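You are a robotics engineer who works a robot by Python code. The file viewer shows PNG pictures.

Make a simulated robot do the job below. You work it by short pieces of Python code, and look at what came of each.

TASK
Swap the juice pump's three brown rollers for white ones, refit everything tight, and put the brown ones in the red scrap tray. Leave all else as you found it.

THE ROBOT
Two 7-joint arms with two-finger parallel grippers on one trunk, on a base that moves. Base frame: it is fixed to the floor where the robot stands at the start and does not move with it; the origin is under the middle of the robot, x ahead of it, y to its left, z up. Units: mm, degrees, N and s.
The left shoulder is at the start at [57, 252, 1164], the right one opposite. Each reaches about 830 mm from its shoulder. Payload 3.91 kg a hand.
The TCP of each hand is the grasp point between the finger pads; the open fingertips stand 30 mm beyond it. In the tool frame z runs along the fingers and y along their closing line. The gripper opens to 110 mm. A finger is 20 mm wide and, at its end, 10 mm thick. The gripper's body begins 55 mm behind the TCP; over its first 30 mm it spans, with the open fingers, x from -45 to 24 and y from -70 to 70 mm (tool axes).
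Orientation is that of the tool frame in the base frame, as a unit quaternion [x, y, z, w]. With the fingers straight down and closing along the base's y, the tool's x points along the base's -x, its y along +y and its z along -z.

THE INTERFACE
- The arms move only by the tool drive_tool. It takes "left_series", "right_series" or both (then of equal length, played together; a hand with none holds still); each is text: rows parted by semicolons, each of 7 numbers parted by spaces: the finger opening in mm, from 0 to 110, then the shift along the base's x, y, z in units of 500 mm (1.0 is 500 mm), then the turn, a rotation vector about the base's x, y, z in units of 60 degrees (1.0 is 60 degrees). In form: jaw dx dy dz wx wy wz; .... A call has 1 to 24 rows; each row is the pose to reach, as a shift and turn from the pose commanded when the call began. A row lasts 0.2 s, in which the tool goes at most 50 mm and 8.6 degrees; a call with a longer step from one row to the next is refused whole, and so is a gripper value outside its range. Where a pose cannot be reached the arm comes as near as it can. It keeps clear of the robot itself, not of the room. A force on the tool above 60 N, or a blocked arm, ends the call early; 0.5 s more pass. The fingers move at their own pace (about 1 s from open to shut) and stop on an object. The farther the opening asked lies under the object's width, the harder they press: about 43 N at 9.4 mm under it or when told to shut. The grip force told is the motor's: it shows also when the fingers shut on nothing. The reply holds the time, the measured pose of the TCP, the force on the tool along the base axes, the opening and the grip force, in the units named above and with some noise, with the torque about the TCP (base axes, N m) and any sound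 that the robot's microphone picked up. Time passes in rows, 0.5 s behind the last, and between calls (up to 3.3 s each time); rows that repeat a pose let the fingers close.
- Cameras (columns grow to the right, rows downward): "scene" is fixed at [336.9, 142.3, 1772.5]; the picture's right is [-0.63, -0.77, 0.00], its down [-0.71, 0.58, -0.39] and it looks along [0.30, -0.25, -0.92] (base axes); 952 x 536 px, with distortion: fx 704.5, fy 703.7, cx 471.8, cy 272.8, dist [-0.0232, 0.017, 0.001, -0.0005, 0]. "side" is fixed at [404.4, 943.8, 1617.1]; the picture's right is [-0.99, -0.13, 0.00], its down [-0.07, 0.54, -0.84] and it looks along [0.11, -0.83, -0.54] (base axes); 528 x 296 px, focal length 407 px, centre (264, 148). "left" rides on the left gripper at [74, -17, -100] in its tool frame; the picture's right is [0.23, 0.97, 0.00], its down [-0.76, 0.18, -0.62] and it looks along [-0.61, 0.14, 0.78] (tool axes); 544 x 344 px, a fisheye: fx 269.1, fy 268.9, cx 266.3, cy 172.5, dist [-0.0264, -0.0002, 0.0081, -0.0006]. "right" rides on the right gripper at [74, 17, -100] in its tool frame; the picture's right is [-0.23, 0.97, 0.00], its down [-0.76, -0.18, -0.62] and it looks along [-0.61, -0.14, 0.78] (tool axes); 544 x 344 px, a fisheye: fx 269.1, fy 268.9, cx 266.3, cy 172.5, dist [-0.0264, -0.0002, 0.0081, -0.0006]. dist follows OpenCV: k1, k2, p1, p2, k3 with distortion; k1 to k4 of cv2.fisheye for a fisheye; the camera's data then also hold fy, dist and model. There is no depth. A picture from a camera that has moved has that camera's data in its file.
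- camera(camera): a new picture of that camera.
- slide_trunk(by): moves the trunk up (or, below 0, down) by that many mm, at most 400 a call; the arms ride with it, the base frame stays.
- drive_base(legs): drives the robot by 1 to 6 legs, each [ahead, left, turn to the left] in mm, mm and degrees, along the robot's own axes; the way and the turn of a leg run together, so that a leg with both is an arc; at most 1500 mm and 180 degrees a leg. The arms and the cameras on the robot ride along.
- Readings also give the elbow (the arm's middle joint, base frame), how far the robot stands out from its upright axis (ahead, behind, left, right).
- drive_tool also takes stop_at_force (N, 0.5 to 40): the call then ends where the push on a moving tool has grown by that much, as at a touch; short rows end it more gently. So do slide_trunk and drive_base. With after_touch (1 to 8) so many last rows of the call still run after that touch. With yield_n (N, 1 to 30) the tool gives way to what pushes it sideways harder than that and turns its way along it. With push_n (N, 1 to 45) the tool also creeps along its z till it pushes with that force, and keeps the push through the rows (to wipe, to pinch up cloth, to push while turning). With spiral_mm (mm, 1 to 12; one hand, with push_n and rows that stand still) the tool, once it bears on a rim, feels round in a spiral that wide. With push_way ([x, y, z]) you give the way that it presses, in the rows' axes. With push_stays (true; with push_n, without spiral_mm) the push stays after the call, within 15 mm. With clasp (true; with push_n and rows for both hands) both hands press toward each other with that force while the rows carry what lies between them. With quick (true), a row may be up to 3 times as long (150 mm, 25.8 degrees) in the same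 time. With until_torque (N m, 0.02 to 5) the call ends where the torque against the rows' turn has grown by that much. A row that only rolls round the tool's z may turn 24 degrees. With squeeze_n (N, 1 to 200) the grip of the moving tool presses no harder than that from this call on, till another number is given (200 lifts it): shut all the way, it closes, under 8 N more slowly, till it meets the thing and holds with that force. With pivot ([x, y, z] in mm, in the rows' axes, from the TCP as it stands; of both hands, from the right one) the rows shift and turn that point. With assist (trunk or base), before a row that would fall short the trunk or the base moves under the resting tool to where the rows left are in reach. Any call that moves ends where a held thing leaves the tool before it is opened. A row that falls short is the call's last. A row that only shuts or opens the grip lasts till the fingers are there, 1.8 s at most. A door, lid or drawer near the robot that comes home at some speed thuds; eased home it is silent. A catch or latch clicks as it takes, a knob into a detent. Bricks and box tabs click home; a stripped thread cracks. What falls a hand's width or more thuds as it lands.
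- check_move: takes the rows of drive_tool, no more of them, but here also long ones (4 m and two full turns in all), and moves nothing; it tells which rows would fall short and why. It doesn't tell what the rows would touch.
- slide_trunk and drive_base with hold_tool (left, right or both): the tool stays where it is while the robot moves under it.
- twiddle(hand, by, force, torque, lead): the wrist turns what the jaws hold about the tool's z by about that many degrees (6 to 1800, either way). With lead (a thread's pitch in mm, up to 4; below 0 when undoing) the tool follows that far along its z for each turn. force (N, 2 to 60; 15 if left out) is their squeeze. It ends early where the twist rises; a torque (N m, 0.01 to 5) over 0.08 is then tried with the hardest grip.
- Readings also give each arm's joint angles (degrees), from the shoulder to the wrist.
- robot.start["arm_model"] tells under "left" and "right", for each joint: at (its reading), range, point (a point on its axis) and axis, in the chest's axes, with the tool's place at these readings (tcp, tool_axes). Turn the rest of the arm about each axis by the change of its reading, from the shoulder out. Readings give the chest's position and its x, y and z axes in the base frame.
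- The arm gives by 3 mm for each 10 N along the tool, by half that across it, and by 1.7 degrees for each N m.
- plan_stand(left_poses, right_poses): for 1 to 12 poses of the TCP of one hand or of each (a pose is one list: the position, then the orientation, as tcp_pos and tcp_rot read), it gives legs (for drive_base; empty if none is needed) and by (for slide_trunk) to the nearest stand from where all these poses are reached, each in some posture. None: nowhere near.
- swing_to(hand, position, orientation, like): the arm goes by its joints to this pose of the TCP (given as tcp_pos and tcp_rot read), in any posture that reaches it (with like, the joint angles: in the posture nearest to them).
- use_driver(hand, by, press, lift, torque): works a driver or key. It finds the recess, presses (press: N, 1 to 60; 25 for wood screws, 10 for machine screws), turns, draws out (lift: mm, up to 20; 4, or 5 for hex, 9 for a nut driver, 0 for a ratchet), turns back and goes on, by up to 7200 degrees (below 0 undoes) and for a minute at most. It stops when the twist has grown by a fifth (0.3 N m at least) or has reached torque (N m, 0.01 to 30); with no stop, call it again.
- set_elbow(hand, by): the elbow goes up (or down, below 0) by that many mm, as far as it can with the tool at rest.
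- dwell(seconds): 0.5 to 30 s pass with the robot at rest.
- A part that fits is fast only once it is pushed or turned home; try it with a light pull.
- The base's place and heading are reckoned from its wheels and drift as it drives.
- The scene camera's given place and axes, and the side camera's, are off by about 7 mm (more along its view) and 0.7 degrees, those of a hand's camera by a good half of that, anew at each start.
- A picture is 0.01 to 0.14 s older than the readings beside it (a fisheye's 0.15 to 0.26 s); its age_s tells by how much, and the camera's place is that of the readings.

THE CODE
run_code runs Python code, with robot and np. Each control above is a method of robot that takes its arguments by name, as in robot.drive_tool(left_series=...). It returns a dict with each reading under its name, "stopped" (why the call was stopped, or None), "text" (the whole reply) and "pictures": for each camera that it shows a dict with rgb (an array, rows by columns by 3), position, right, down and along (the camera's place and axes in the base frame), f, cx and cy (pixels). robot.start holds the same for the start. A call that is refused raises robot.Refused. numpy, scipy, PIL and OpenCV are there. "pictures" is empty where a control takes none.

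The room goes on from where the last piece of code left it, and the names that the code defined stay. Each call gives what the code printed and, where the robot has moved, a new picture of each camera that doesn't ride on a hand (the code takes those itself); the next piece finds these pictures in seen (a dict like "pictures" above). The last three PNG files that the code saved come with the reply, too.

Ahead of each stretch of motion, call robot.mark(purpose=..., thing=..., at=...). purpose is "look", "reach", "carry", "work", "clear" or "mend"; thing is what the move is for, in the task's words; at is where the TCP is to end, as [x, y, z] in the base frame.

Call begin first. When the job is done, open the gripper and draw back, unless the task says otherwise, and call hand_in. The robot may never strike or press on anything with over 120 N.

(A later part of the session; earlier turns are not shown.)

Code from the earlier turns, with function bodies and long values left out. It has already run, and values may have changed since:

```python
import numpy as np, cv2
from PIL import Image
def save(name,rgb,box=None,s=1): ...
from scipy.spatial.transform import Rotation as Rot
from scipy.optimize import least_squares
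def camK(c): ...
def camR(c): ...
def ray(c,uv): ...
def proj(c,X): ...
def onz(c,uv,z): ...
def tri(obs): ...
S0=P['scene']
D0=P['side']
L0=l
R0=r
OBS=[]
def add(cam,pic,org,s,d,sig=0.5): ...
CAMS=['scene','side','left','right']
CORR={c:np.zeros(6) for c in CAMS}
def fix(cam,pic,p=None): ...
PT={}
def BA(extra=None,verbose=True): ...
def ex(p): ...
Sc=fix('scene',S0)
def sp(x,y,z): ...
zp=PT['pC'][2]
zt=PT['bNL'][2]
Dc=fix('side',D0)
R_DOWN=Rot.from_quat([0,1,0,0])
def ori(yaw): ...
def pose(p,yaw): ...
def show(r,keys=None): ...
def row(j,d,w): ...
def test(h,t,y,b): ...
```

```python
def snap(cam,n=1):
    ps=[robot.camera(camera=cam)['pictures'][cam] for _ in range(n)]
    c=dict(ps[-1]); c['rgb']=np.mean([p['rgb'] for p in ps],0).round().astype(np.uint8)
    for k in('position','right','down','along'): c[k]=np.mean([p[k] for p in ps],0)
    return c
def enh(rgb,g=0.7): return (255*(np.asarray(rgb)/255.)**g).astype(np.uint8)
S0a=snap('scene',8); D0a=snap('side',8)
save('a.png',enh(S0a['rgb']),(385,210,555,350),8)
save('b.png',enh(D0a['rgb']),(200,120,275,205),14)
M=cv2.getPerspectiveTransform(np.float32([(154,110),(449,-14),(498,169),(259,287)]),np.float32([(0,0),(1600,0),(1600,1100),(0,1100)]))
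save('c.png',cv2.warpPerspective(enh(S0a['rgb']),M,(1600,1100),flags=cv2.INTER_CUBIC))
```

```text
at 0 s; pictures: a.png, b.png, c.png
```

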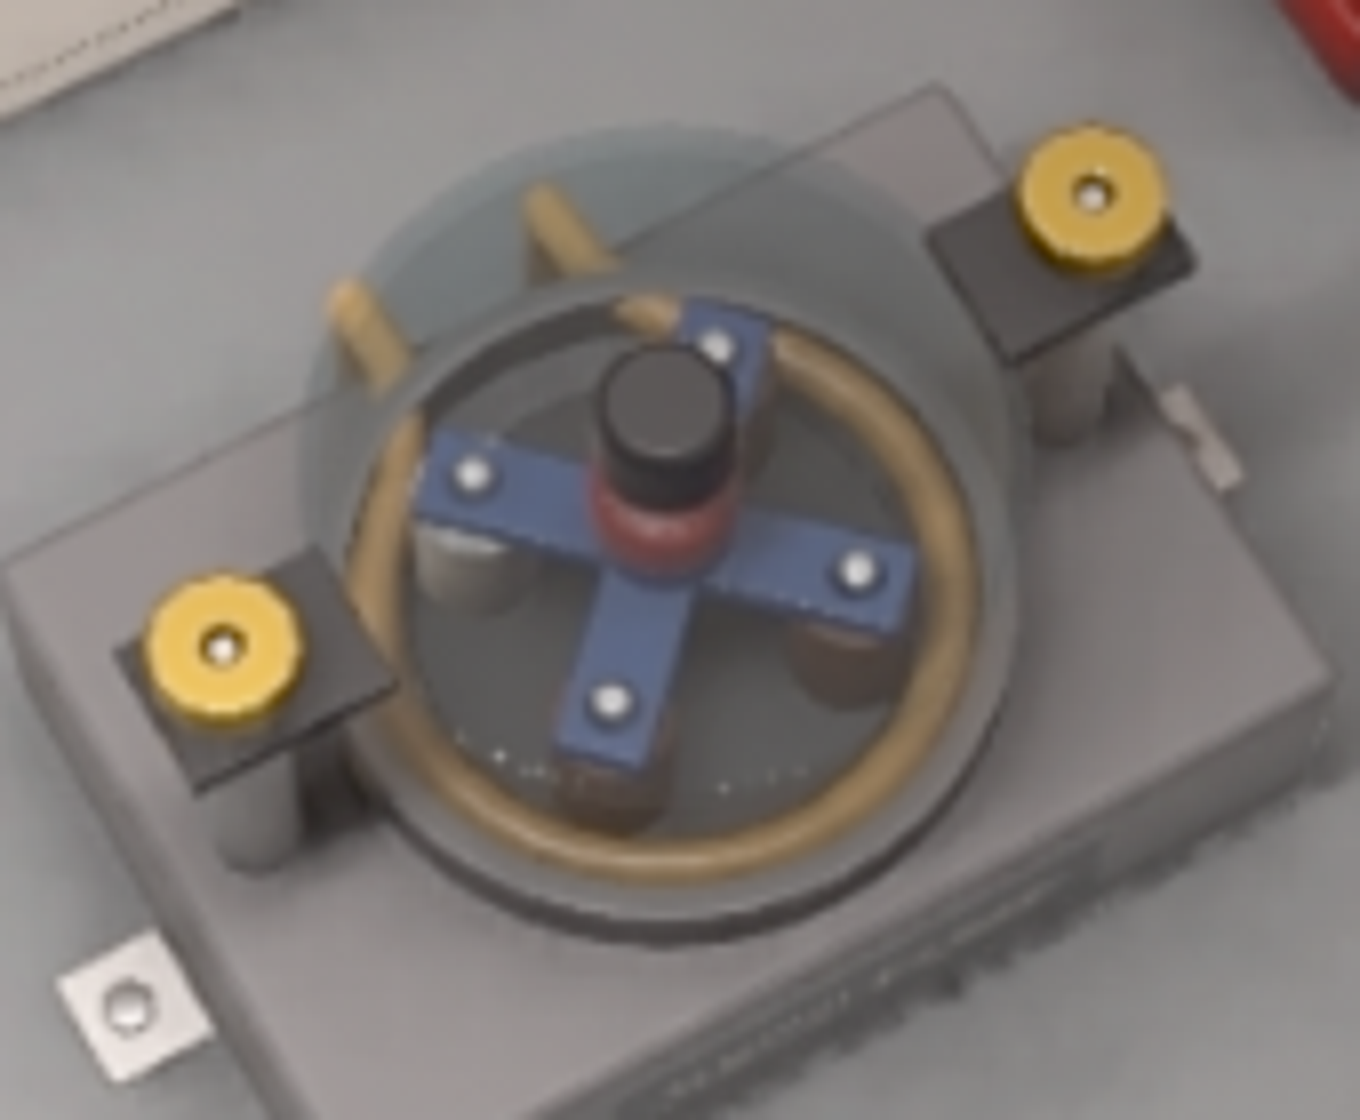

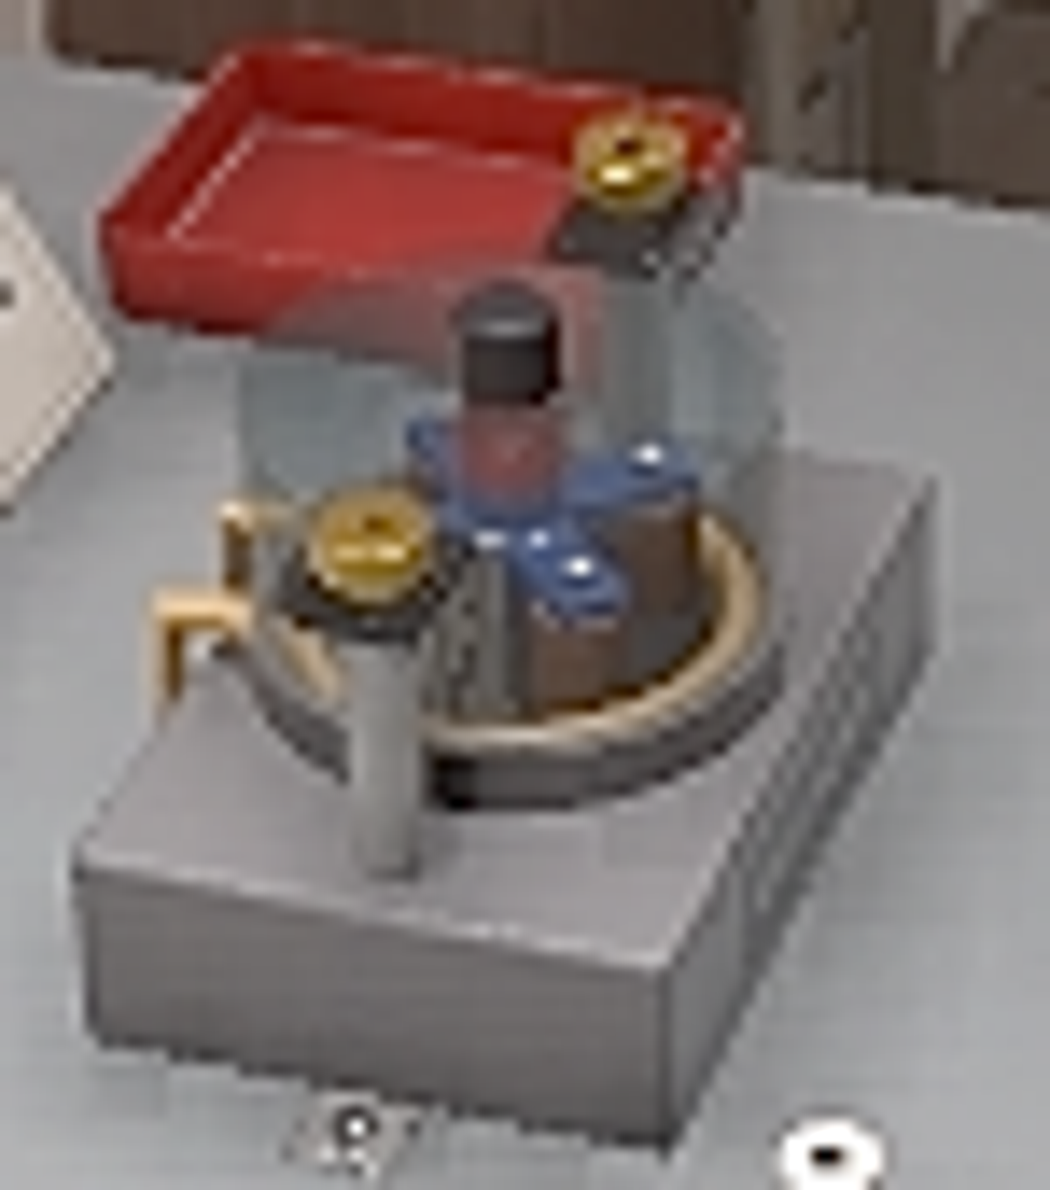

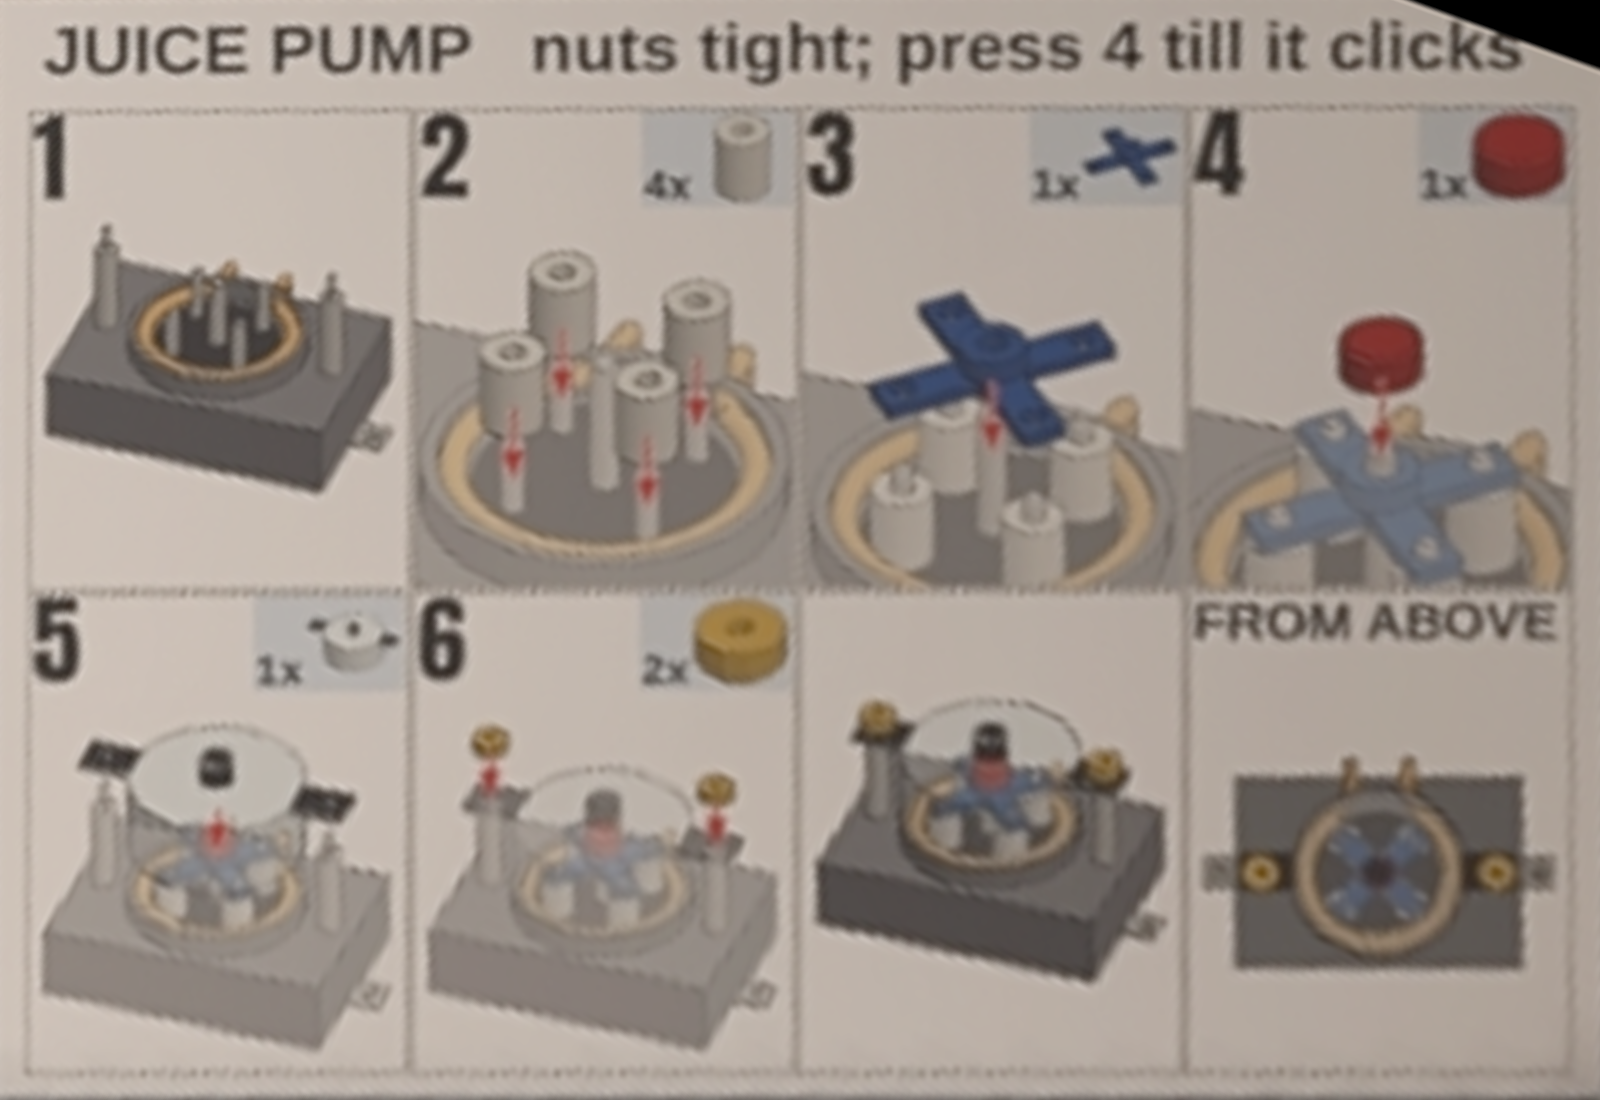

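```python
ST={}
def upd(r):
    for k,v in r.items():
        if k not in('pictures','text'): ST[k]=v
    return r
robot.mark(purpose='reach',thing='juice pump',at=[497,-219,1095])
r=upd(robot.drive_base(legs=[[125,0,0]])); print(r['text'])
L1=snap('left',4);R1=snap('right',4)
save('c.png',np.vstack([L1['rgb'],R1['rgb']]),None,2)
```

```text
clock: 1.9
left_tcp_pos: [525.8, 159.4, 1120.3]
left_tcp_rot: [-0.001, 1.0, -0.001, 0.001]
left_wrist_force: [-1.0, -0.1, -0.2]
left_torque: [0.0, -0.02, -0.01]
left_opening: 110.0
left_finger_force: 0.1
left_joint angles: [131.0, 41.4, -82.7, 117.2, 110.0, -100.2, 78.5]
left_elbow: [439.3, 448.8, 1246.0]
right_tcp_pos: [497.5, -219.8, 1094.8]
right_tcp_rot: [0.001, 1.0, 0.0, 0.0]
right_wrist_force: [0.1, 0.7, 0.4]
right_torque: [-0.01, -0.02, -0.01]
right_opening: 109.8
right_finger_force: 0.1
right_joint angles: [106.9, 48.7, -57.1, 127.0, -76.6, 114.7, -100.1]
right_elbow: [420.9, -486.9, 1149.4]
trunk travel left (down, up): [-425.0, 89.0]
robot x, y, heading: [122.7, -0.3, 0.2]
stands out: [446.0, 280.0, 516.0, 561.0]
chest position: [164.0, -2.1, 1170.9]
chest axes: [[0.9133, -0.0007, -0.4073], [0.0007, 1.0, 0.0], [0.4073, -0.0003, 0.9133]]
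at 2 s; pictures: scene, side, c.png
```

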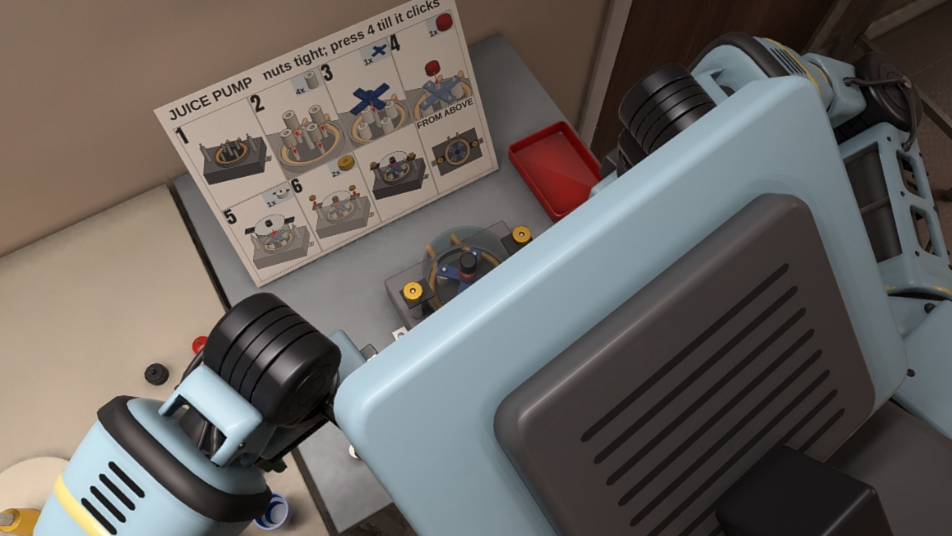

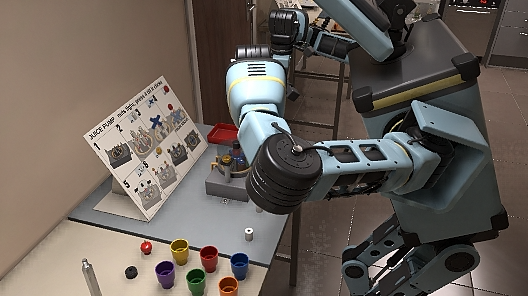

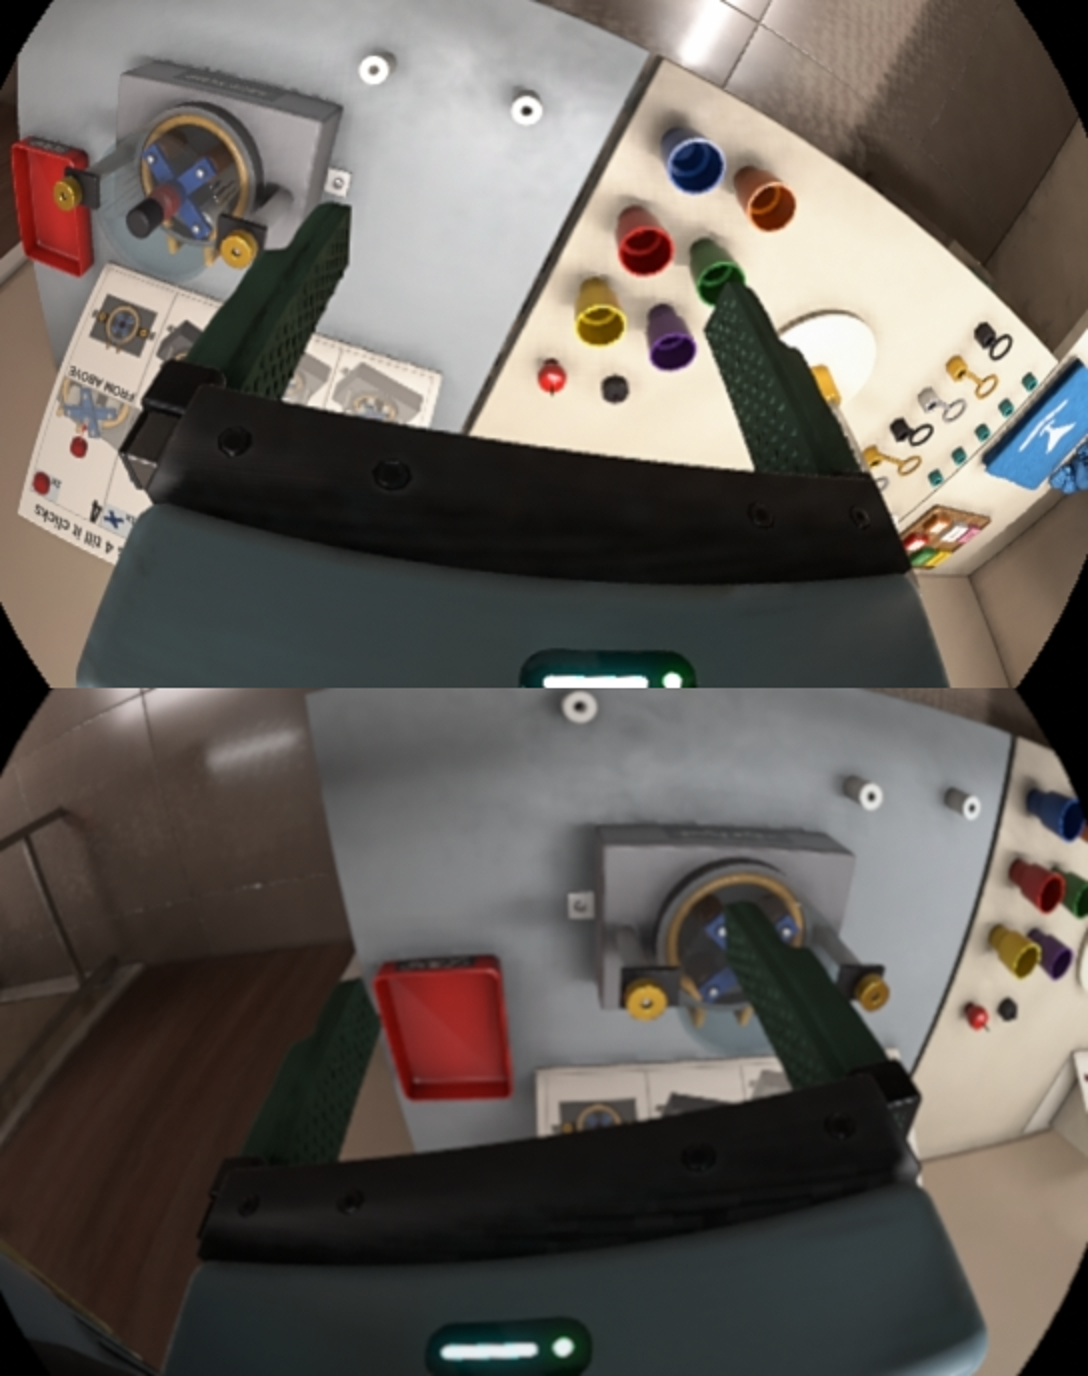

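```python
for i in range(3):
    q=robot.camera(camera='right'); c=q['pictures']['right']; print(c['position'],c['along'],q['text'])
def crop(name,cam,pic,box,s,pts=None,g=0.8,mark=True):
    im=Image.fromarray(enh(pic['rgb'],g)).crop(box); im=np.array(im.resize((im.width*s,im.height*s),Image.BICUBIC))
    if pts:
        c=fix(cam,pic)
        for n,X in pts.items():
            u=(proj(c,X)[0]+.5-np.array(box[:2]))*s
            if 0<=u[0]<im.shape[1] and 0<=u[1]<im.shape[0]:
                p=(int(u[0]),int(u[1])); cv2.drawMarker(im,p,(0,255,0),cv2.MARKER_CROSS,9,1); cv2.putText(im,n,(p[0]+22,p[1]-18),0,.45,(0,255,0),1)
    Image.fromarray(im).save(name); return im
PT['pA']=np.array([654.9,-76.1,893.4]);PT['pB']=np.array([646.8,-123.3,893.4])
crop('a.png','left',L1,(10,10,290,150),5,PT)
crop('b.png','right',R1,(260,0,510,180),6,PT);
```

```text
[ 425.  -201.9 1194.3] [ 0.6067 -0.1421 -0.7822] taken
[ 425.  -201.9 1194.3] [ 0.6067 -0.1421 -0.7822] taken
[ 425.  -201.9 1194.3] [ 0.6067 -0.1421 -0.7822] taken
at 2 s; pictures: a.png, b.png
```

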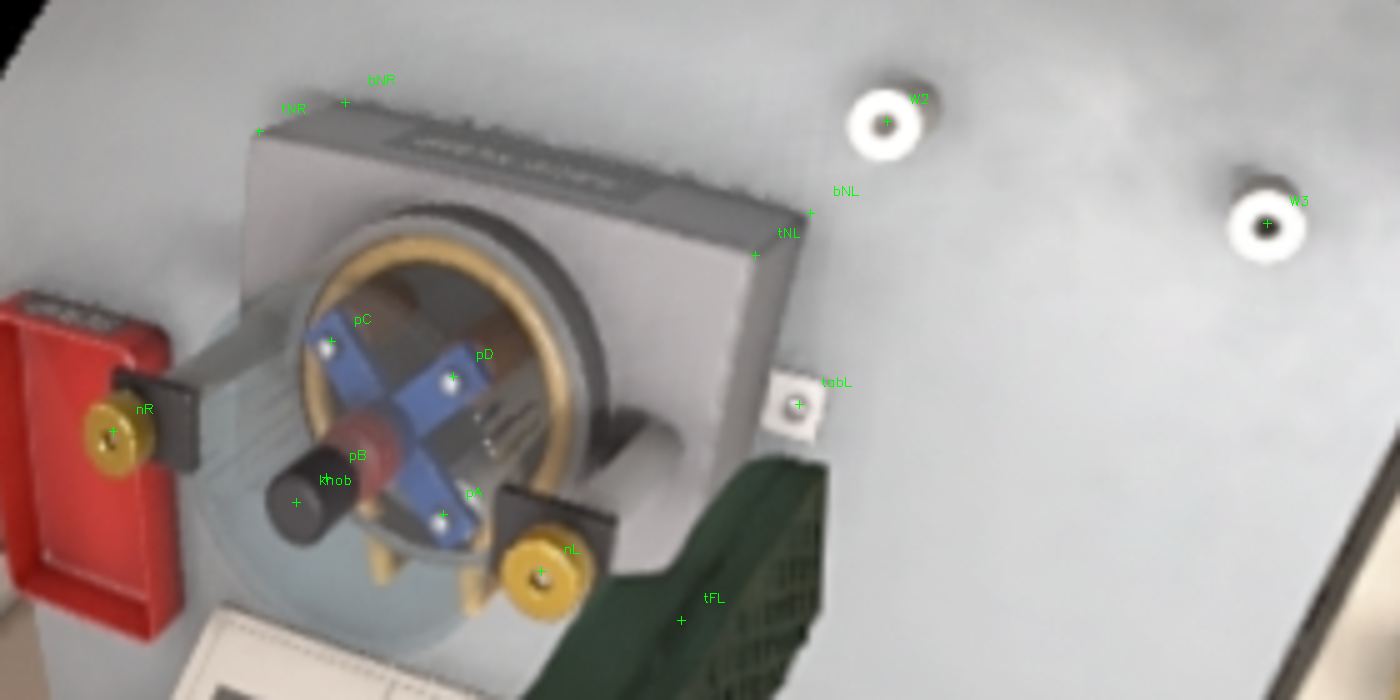

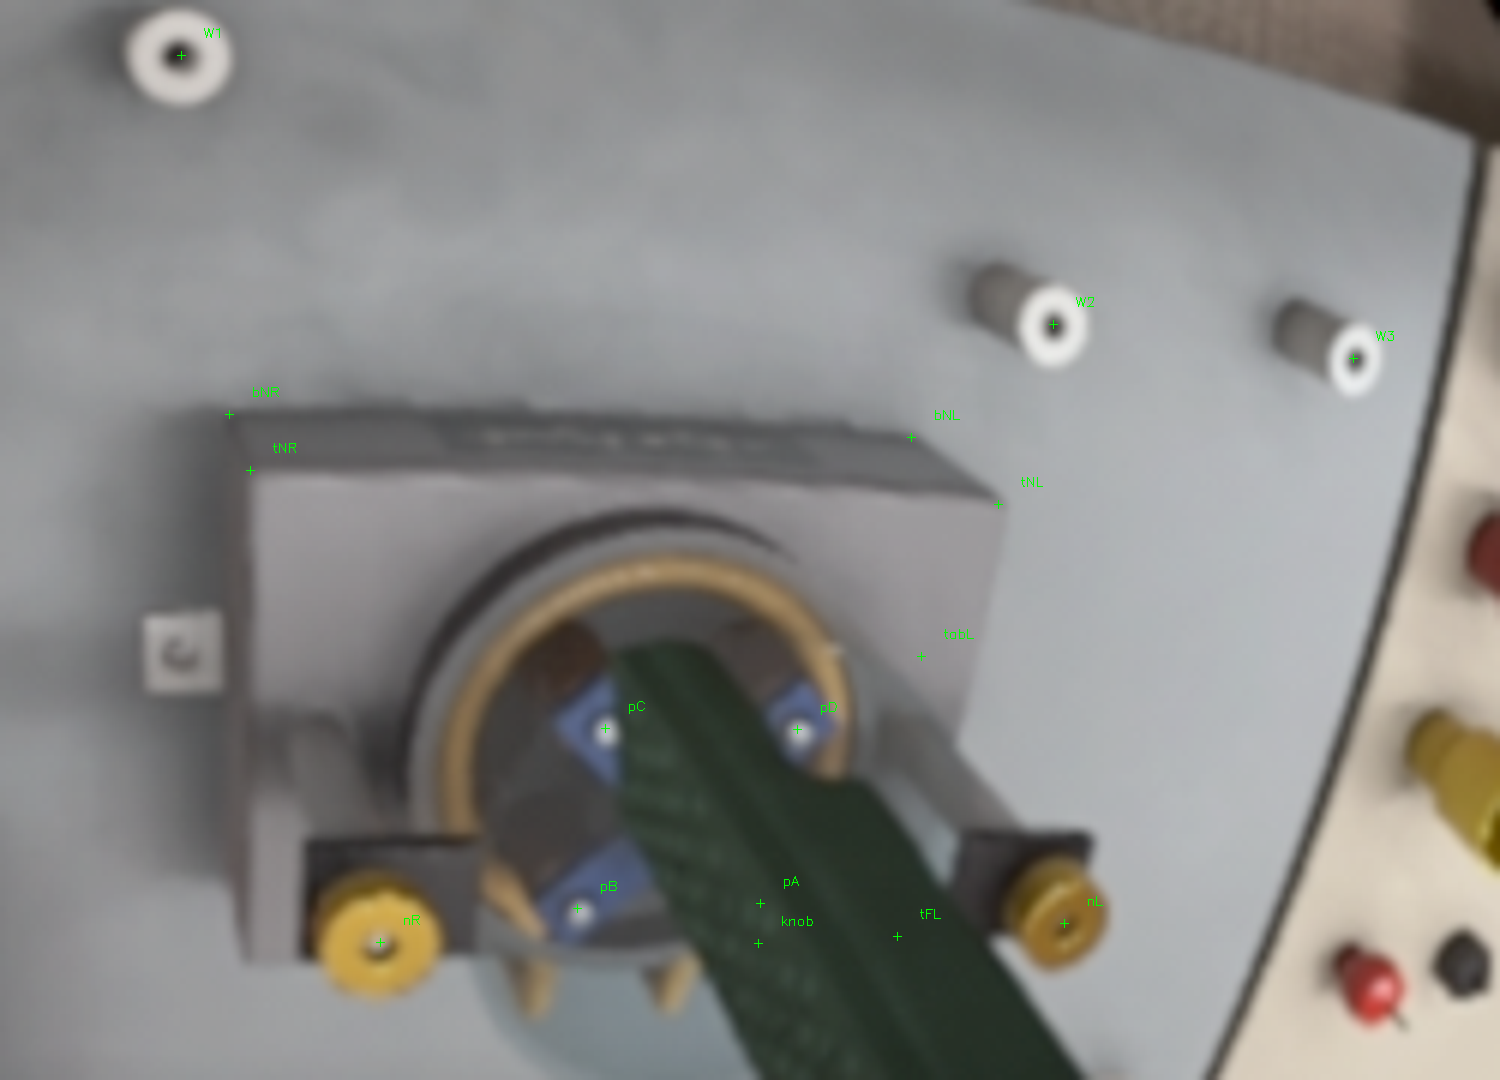

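```python
add('left',L1,(10,10),5,dict(W2=(885,125),W3=(1267,227),nR=(109,438),nL=(543,579),knob=(295,508),pC=(326,348),pD=(450,383),pA=(440,523),tNR=(256,132),tNL=(754,254),tabL=(795,407),eRi=(197,388),eLi=(499,485),eLo=(617,518)))
add('right',R1,(260,0),6,dict(W1=(180,57),W2=(1053,326),W3=(1355,360),nR=(378,945),nL=(1064,926),pC=(606,732),pD=(799,733),pB=(581,913),tNR=(251,472),tNL=(1003,503),eRi=(479,843),eRo=(305,848),eLo=(1092,838)))
add('scene',S0a,(385,210),8,dict(eRi=(1011,358),eRo=(1196,256),eLi=(398,682),eLo=(197,790)))
PICOFF={}
def fix(cam,pic,p=None,q=None):
    p=CORR[cam] if p is None else p
    q=PICOFF.get(id(pic),np.zeros(6)) if q is None else q
    p=p+q
    Rm=camR(pic); c=dict(pic)
    c['position']=np.array(pic['position'])+Rm.T@p[:3]
    R2=Rot.from_rotvec(np.radians(p[3:])).as_matrix().T@Rm
    c['right'],c['down'],c['along']=R2; return c
LOOSE={id(L0),id(R0)}
CAMOBS=[]  # functions of camera corrections
def BA(extra=None,verbose=True,only=None):
    from collections import Counter
    cnt=Counter(o[2] for o in OBS); names=[n for n in cnt if cnt[n]>=2]
    ob=[o for o in OBS if o[2] in names]
    X0=[PT[n] if n in PT else tri([(fix(o[0],o[1]),o[3]) for o in ob if o[2]==n])[0] for n in names]
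    groups={}
    for o in ob: groups.setdefault((o[0],id(o[1])),[]).append(o)
    hp=[k[1] for k in groups if k[0] in('left','right')]
    n0=24+3*len(names)
    x0=np.concatenate([CORR[c] for c in CAMS]+X0+[PICOFF.get(i,np.zeros(6)) for i in hp])
    sg={'scene':[4,4,7,.45,.45,.45],'side':[4,4,7,.45,.45,.45],'left':[2.2,2.2,3.5,.27,.27,.27],'right':[2.2,2.2,3.5,.27,.27,.27]}
    def res(x,det=False):
        pts={n:x[24+3*i:27+3*i] for i,n in enumerate(names)}; out=[];dd=[]
        for (cam,pid),g in groups.items():
            i=CAMS.index(cam); q=np.zeros(6)
            if pid in hp:
                j=hp.index(pid); q=x[n0+6*j:n0+6*j+6]; out.append(q/np.array([1.5]*3+[.15]*3 if pid in LOOSE else [.5]*3+[.08]*3))
            c=fix(cam,g[0][1],x[6*i:6*i+6],q)
            e=proj(c,[pts[o[2]] for o in g])-np.array([o[3] for o in g])
            out.append((e/np.array([o[4] for o in g])[:,None]).ravel())
            if det: dd+= [(cam,o[2],e_.round(1)) for o,e_ in zip(g,e)]
        if det: return dd
        for i,c in enumerate(CAMS): out.append(x[6*i:6*i+6]/np.array(sg[c]))
        for f in CAMOBS: out.append(np.ravel(f({c:x[6*i:6*i+6] for i,c in enumerate(CAMS)})))
        if extra: out.append(np.array(extra(pts),float).ravel())
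        return np.concatenate(out)
    s=least_squares(res,x0,loss='soft_l1',f_scale=2.0,max_nfev=30)
    cov=np.linalg.pinv(s.jac.T@s.jac); sd=np.sqrt(np.diag(cov))
    for i,c in enumerate(CAMS): CORR[c]=s.x[6*i:6*i+6]
    for i,n in enumerate(names): PT[n]=s.x[24+3*i:27+3*i]
    for j,pid in enumerate(hp): PICOFF[pid]=s.x[n0+6*j:n0+6*j+6]
    if verbose:
        for i,c in enumerate(CAMS): print(c,CORR[c].round(2),sd[6*i:6*i+6].round(2))
        for i,n in enumerate(names):
            if only is None or n in only: print(n,PT[n].round(1),sd[24+3*i:27+3*i].round(1))
        print('big',[d for d in res(s.x,True) if np.abs(d[2]).max()>1.0])
def ex(p):
    o=[]
    for g,s in [(['W1','W2','W3'],.2),(['nR','nL'],.3),(['pA','pB','pC','pD'],.2),(['tNL','tNR','tFL'],.5),(['bNL','bNR'],.5),(['eRi','eRo','eLi','eLo'],.3)]:
        g=[n for n in g if n in p]; o+=[(p[n][2]-p[g[0]][2])/s for n in g[1:]]
    return o
BA(ex)
# ---- motion helpers
CMD={}
def meas(h): return np.array(ST[h+'_tcp_pos'],float),Rot.from_quat(ST[h+'_tcp_rot'])
def yaw_of(Rq):
    x=Rq.apply([-1,0,0]); return np.degrees(np.arctan2(x[1],x[0]))
def sync(h,jaw=None):
    p,Rq=meas(h); CMD[h]=dict(p=p,R=Rq,jaw=CMD.get(h,{}).get('jaw',110) if jaw is None else jaw,n=1)
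sync('left');sync('right')
def curve(pts,rad=35):
    pts=[np.array(p,float) for p in pts]; out=[pts[0]]
    for i in range(1,len(pts)-1):
        a,b,c=pts[i-1],pts[i],pts[i+1]; la,lc=np.linalg.norm(a-b),np.linalg.norm(c-b)
        if la<1e-6 or lc<1e-6: continue
        ra=min(rad,la*.5);rc=min(rad,lc*.5); p0=b+(a-b)*ra/la; p2=b+(c-b)*rc/lc
        for t in np.linspace(0,1,12): out.append((1-t)**2*p0+2*t*(1-t)*b+t*t*p2)
    out.append(pts[-1]); out=np.array(out); s=np.r_[0,np.cumsum(np.linalg.norm(np.diff(out,axis=0),axis=1))]
    return out,s
def ease(n):
    t=np.arange(1,n+1)/n; return .45*t+.55*(3*t*t-2*t**3)
def plan(h,pts,yaw=None,jaw=None,v=42,n=None,rad=35,jw=(0,1),yw=(0,1),R=None):
    c=CMD[h]; out,s=curve([c['p']]+list(pts),rad)
    Rt=R if R is not None else (c['R'] if yaw is None else ori(yaw)); w=(Rt*c['R'].inv()).as_rotvec(degrees=True)
    if n is None: n=int(max(1,np.ceil(1.28*s[-1]/v),np.ceil(1.28*np.linalg.norm(w)/8.3/(yw[1]-yw[0]))))
    j1=c['jaw'] if jaw is None else jaw; rows=[]
    for u in ease(n):
        p=np.array([np.interp(u*s[-1],s,out[:,k]) for k in range(3)]) if s[-1]>1e-9 else out[-1]
        a=np.clip((u-jw[0])/(jw[1]-jw[0]),0,1); b=np.clip((u-yw[0])/(yw[1]-yw[0]),0,1)
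        rows.append((c['jaw']+(j1-c['jaw'])*a,p,Rot.from_rotvec(w*b,degrees=True)*c['R']))
    return rows
def hold(h,n,jaw=None):
    c=CMD[h]; return [(c['jaw'] if jaw is None else jaw,c['p'].copy(),c['R'])]*n
def ser(h,rows):
    c=CMD[h]; return '; '.join(row(j,p-c['p'],(Rq*c['R'].inv()).as_rotvec(degrees=True)) for j,p,Rq in rows)
def brief(r,hs=('left','right')):
    print('t',r['clock'],'stopped:',r['stopped'])
    for h in hs:
        p,Rq=meas(h); c=CMD[h]
        print(' ',h,p,'yaw %.1f'%yaw_of(Rq),'err',(p-c['p']).round(1),(Rq*c['R'].inv()).as_rotvec(degrees=True).round(1),'F',r[h+'_wrist_force'],'T',r[h+'_torque'],'open',r[h+'_opening'],'grip',r[h+'_finger_force'],'J',r[h+'_joint angles'])
    known=('clock','left_','right_','trunk travel','robot x','stands out','chest')
    ex_=[l for l in r['text'].split('\n') if not l.startswith(known)]
    if ex_: print('  >>',ex_)
def run(left=None,right=None,free=True,**kw):
    S={h:list(x) for h,x in(('left',left),('right',right)) if x}
    n=max(len(x) for x in S.values())
    for h in S: S[h]+=[S[h][-1]]*(n-len(S[h]))
    for i in range(0,n,24):
        r=upd(robot.drive_tool(**{h+'_series':ser(h,S[h][i:i+24]) for h in S},**kw))
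        for h in S:
            j,p,Rq=S[h][i:i+24][-1]; CMD[h].update(p=p.copy(),R=Rq,jaw=j)
        if r['stopped']: break
    brief(r,list(S))
    for h in S:
        if r['stopped'] or any(k in kw for k in('push_n','yield_n')): sync(h)
        elif free:
            p,Rq=meas(h); c=CMD[h]; c['n']=min(c['n']+1,4); k=1/c['n']
            c['p']=c['p']+k*(p-c['p']); c['R']=Rot.from_rotvec(k*(Rq*c['R'].inv()).as_rotvec())*c['R']
    return r
def chk(left=None,right=None):
    S={h:list(x) for h,x in(('left',left),('right',right)) if x}
    n=max(len(x) for x in S.values())
    for h in S: S[h]+=[S[h][-1]]*(n-len(S[h]))
    k=int(np.ceil(n/24))
    t=robot.check_move(**{h+'_series':ser(h,S[h][::-1][::k][::-1]) for h in S})['text']; print('check:',t); return 'every row is in reach' in t
```

```text
scene [-0.9  -1.02 -4.92  0.11  0.39  0.15] [3.32 3.27 3.89 0.22 0.22 0.21]
side [-0.08  1.27 -0.59 -0.3  -0.19  0.02] [3.55 3.67 5.68 0.18 0.18 0.27]
left [-1.38  0.05  2.3  -0.27  0.02  0.16] [1.88 1.76 2.67 0.24 0.21 0.18]
right [ 0.48 -0.75 -2.96  0.03  0.14 -0.24] [1.96 1.81 2.74 0.23 0.21 0.18]
W1 [ 449.8 -176.   826. ] [2.4 2.2 3.5]
W2 [537.8  41.8 826. ] [2.5 1.9 3.5]
nR [ 614.1 -176.4  939.1] [2.6 2.1 3.1]
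nL [641.7 -14.8 939.1] [2.6 1.9 3.1]
knob [628.3 -96.1 943.1] [2.7 2.1 3.4]
pA [656.  -76.  894.7] [2.8 2.  3.2]
pB [ 647.7 -123.1  894.7] [2.8 2.1 3.2]
pC [ 600.5 -115.2  894.7] [2.6 2.  3.2]
pD [608.5 -68.  894.7] [2.6 1.9 3.2]
tNL [578.   12.  848.3] [2.6 1.9 3.5]
tNR [ 544.7 -180.7  848.2] [2.6 2.2 3.5]
tFL [711.7 -10.5 848.2] [3.1 2.1 3.5]
bNL [578.3  12.1 796.7] [2.7 2.1 4. ]
tabL [646.6  15.  801. ] [2.9 2.2 4.3]
W3 [549.9 159.  826. ] [2.5 2.1 3.5]
bNR [ 546.9 -180.5  796.7] [2.9 2.4 4. ]
eRi [ 605.1 -151.3  922.1] [2.6 2.1 3.1]
eLi [624.8 -36.3 922.1] [2.6 1.9 3.2]
eLo [6.306e+02 7.000e-01 9.221e+02] [2.6 1.9 3.1]
eRo [ 599.4 -187.5  922.1] [2.6 2.2 3.2]
big []
at 2 s; pictures: none, as the robot has not moved
```

```python
rows=plan('left',[(641.7,-14.8,1060),(641.7,-14.8,988)],yaw=-10,jaw=44,rad=70)
if chk(left=rows):
    robot.mark(purpose='reach',thing='left nut of the pump cover',at=[642,-15,957])
    run(left=rows)
    L2=snap('left',4)
    crop('a.png','left',L2,(0,0,544,344),3,PT)
    crop('b.png','left',L2,(170,60,370,230),7,PT)
```

```text
check: every row is in reach
t 4.0 stopped: None
  left [645.7 -12.  987.3] yaw -10.1 err [ 4.   2.8 -0.7] [ 0.1  0.2 -0.1] F [0.4, 0.0, -0.4] T [0.0, 0.02, 0.01] open 44.2 grip 0.0 J [117.7, 7.9, -92.7, 78.6, 94.2, -88.8, 60.5]
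  >> ["left joints allow a turn about the tool's z of: [230.0, -110.0]"]
at 4 s; pictures: scene, side, a.png, b.png
```

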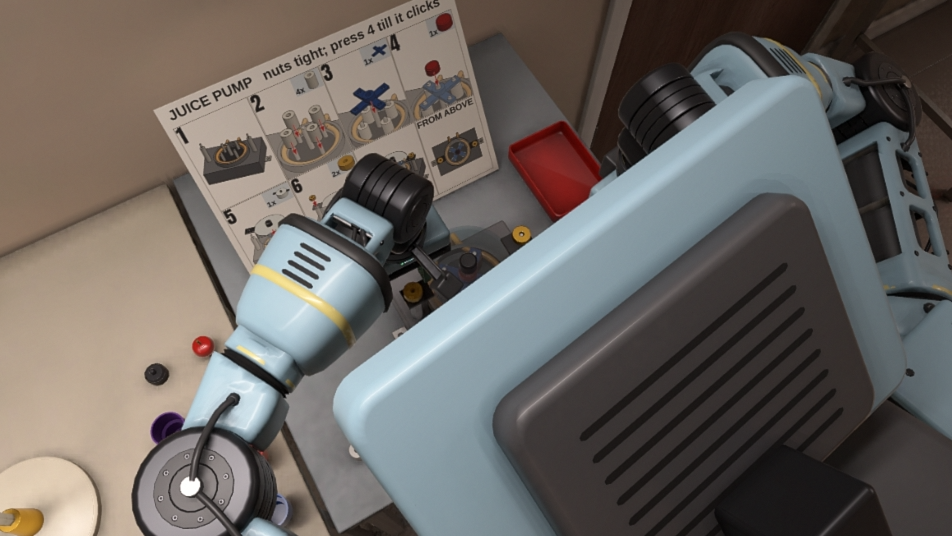

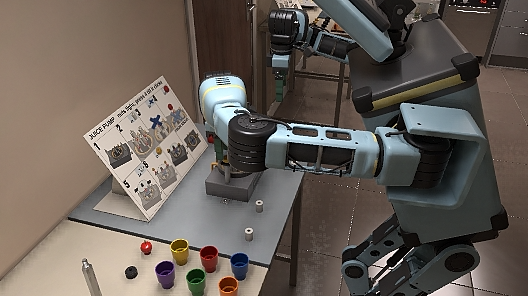

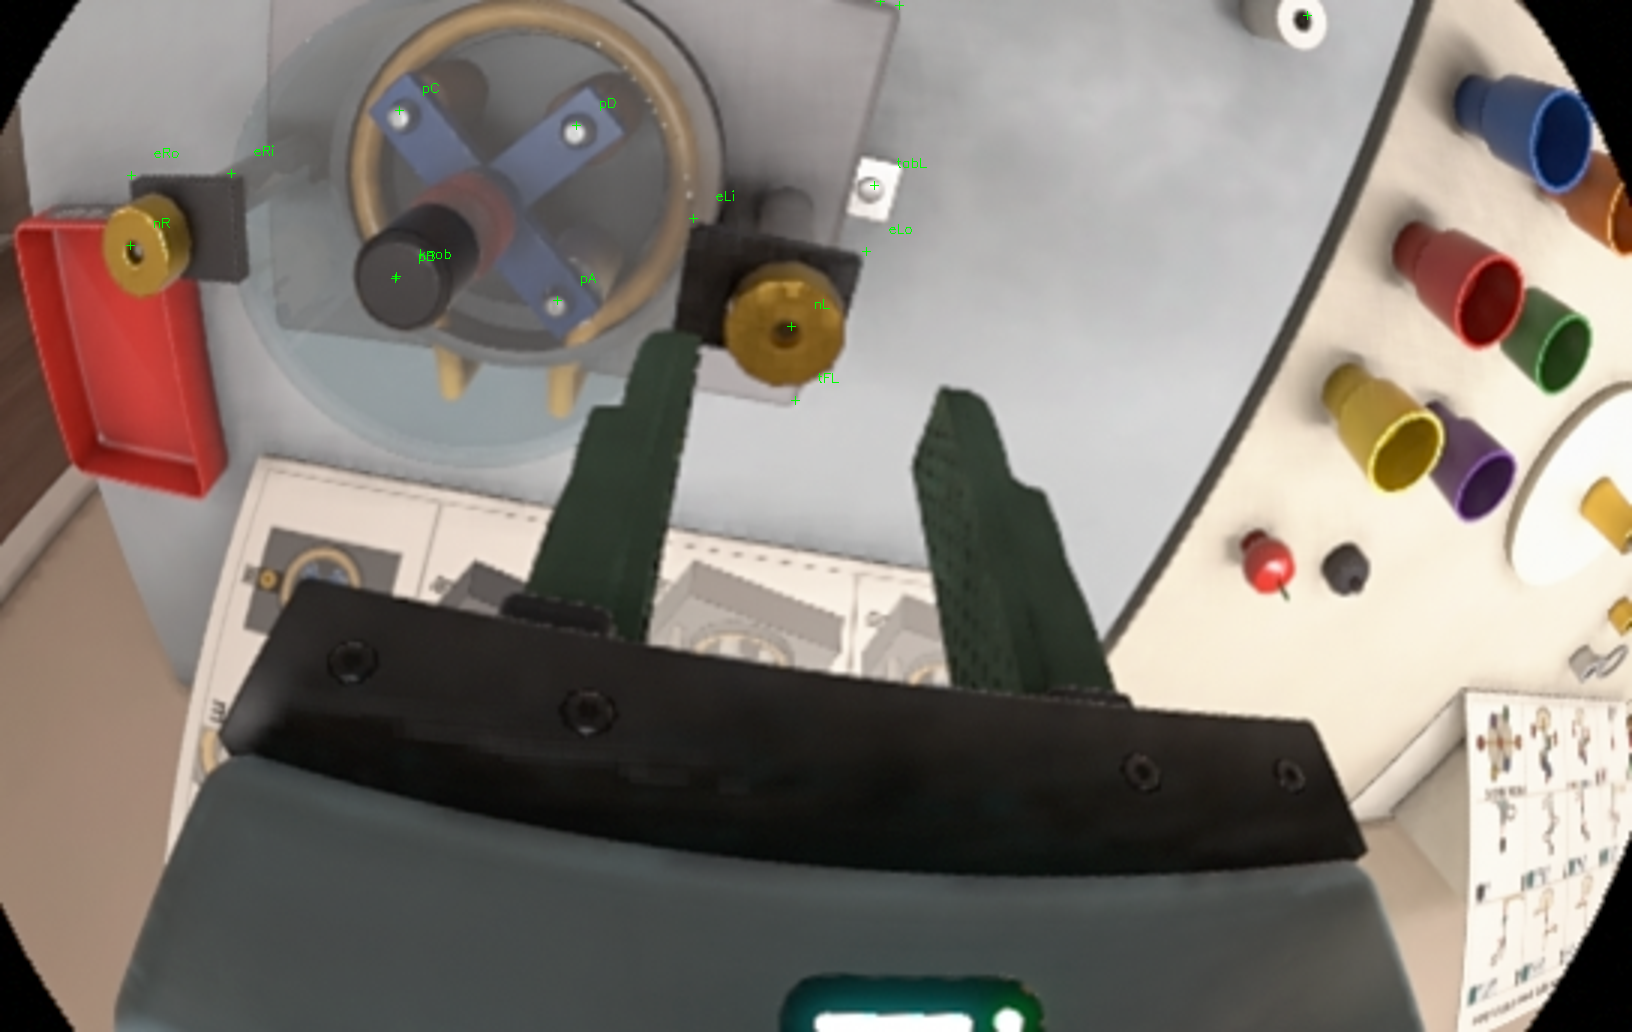

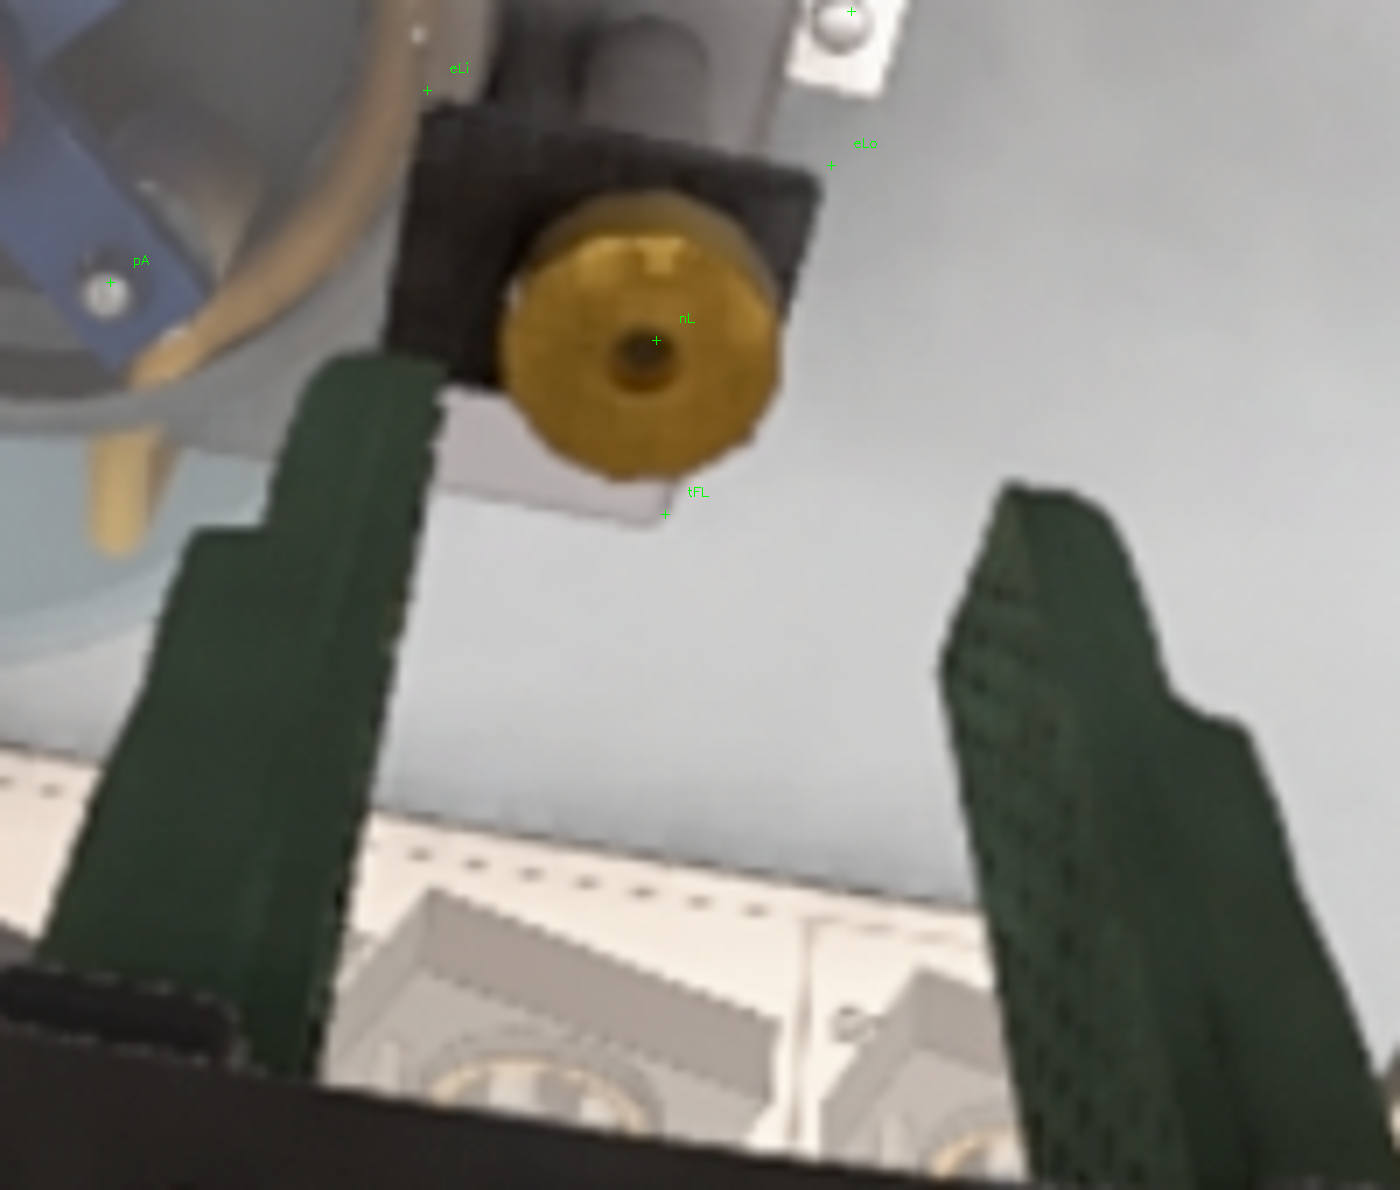

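```python
p,Rq=meas('left'); print(L2['position'],Rq.inv().apply(L2['position']-p))
print(ST['robot x, y, heading'],ST['chest position'],ST['right_tcp_pos'])
r=upd(robot.dwell(seconds=0.5)); brief(r); print(ST['robot x, y, heading'],ST['chest position'])
L2=snap('left',4); p,Rq=meas('left'); print(L2['position'],Rq.inv().apply(L2['position']-p))
FP={}
for sx in(1,-1):
    for sy in(1,-1): FP['f%d%d'%(sx,sy)]=p+Rq.apply([10*sx,22.1*sy,30])
crop('b.png','left',L2,(170,60,370,230),7,{**PT,**FP})
crop('a.png','left',L2,(20,0,320,150),5,PT);
```

```text
[ 571.7  -16.2 1088.8] [  72.53896626  -16.94367676 -101.22697364]
[123.0, -0.3, 0.2] [164.6, -0.3, 1171.2] [498.1, -219.9, 1094.4]
t 4.5 stopped: None
  left [645.5 -11.9 987.4] yaw -10.0 err [ 1.8  1.5 -0.2] [0.1 0.1 0.1] F [0.2, -0.3, 0.4] T [-0.01, 0.04, -0.03] open 44.2 grip 0.0 J [117.7, 8.0, -92.7, 78.6, 94.2, -88.8, 60.5]
  right [ 498.  -219.8 1094.2] yaw -0.1 err [ 0.5  0.  -0.6] [0. 0. 0.] F [0.4, 0.7, -0.2] T [0.01, 0.02, 0.0] open 109.8 grip 0.1 J [106.9, 48.7, -57.1, 127.0, -76.5, 114.7, -100.1]
[123.0, -0.3, 0.2] [164.6, -0.2, 1171.3]
[ 571.5  -16.  1088.9] [  72.59012495  -16.70101842 -101.22652688]
at 5 s; pictures: scene, side, b.png, a.png
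```

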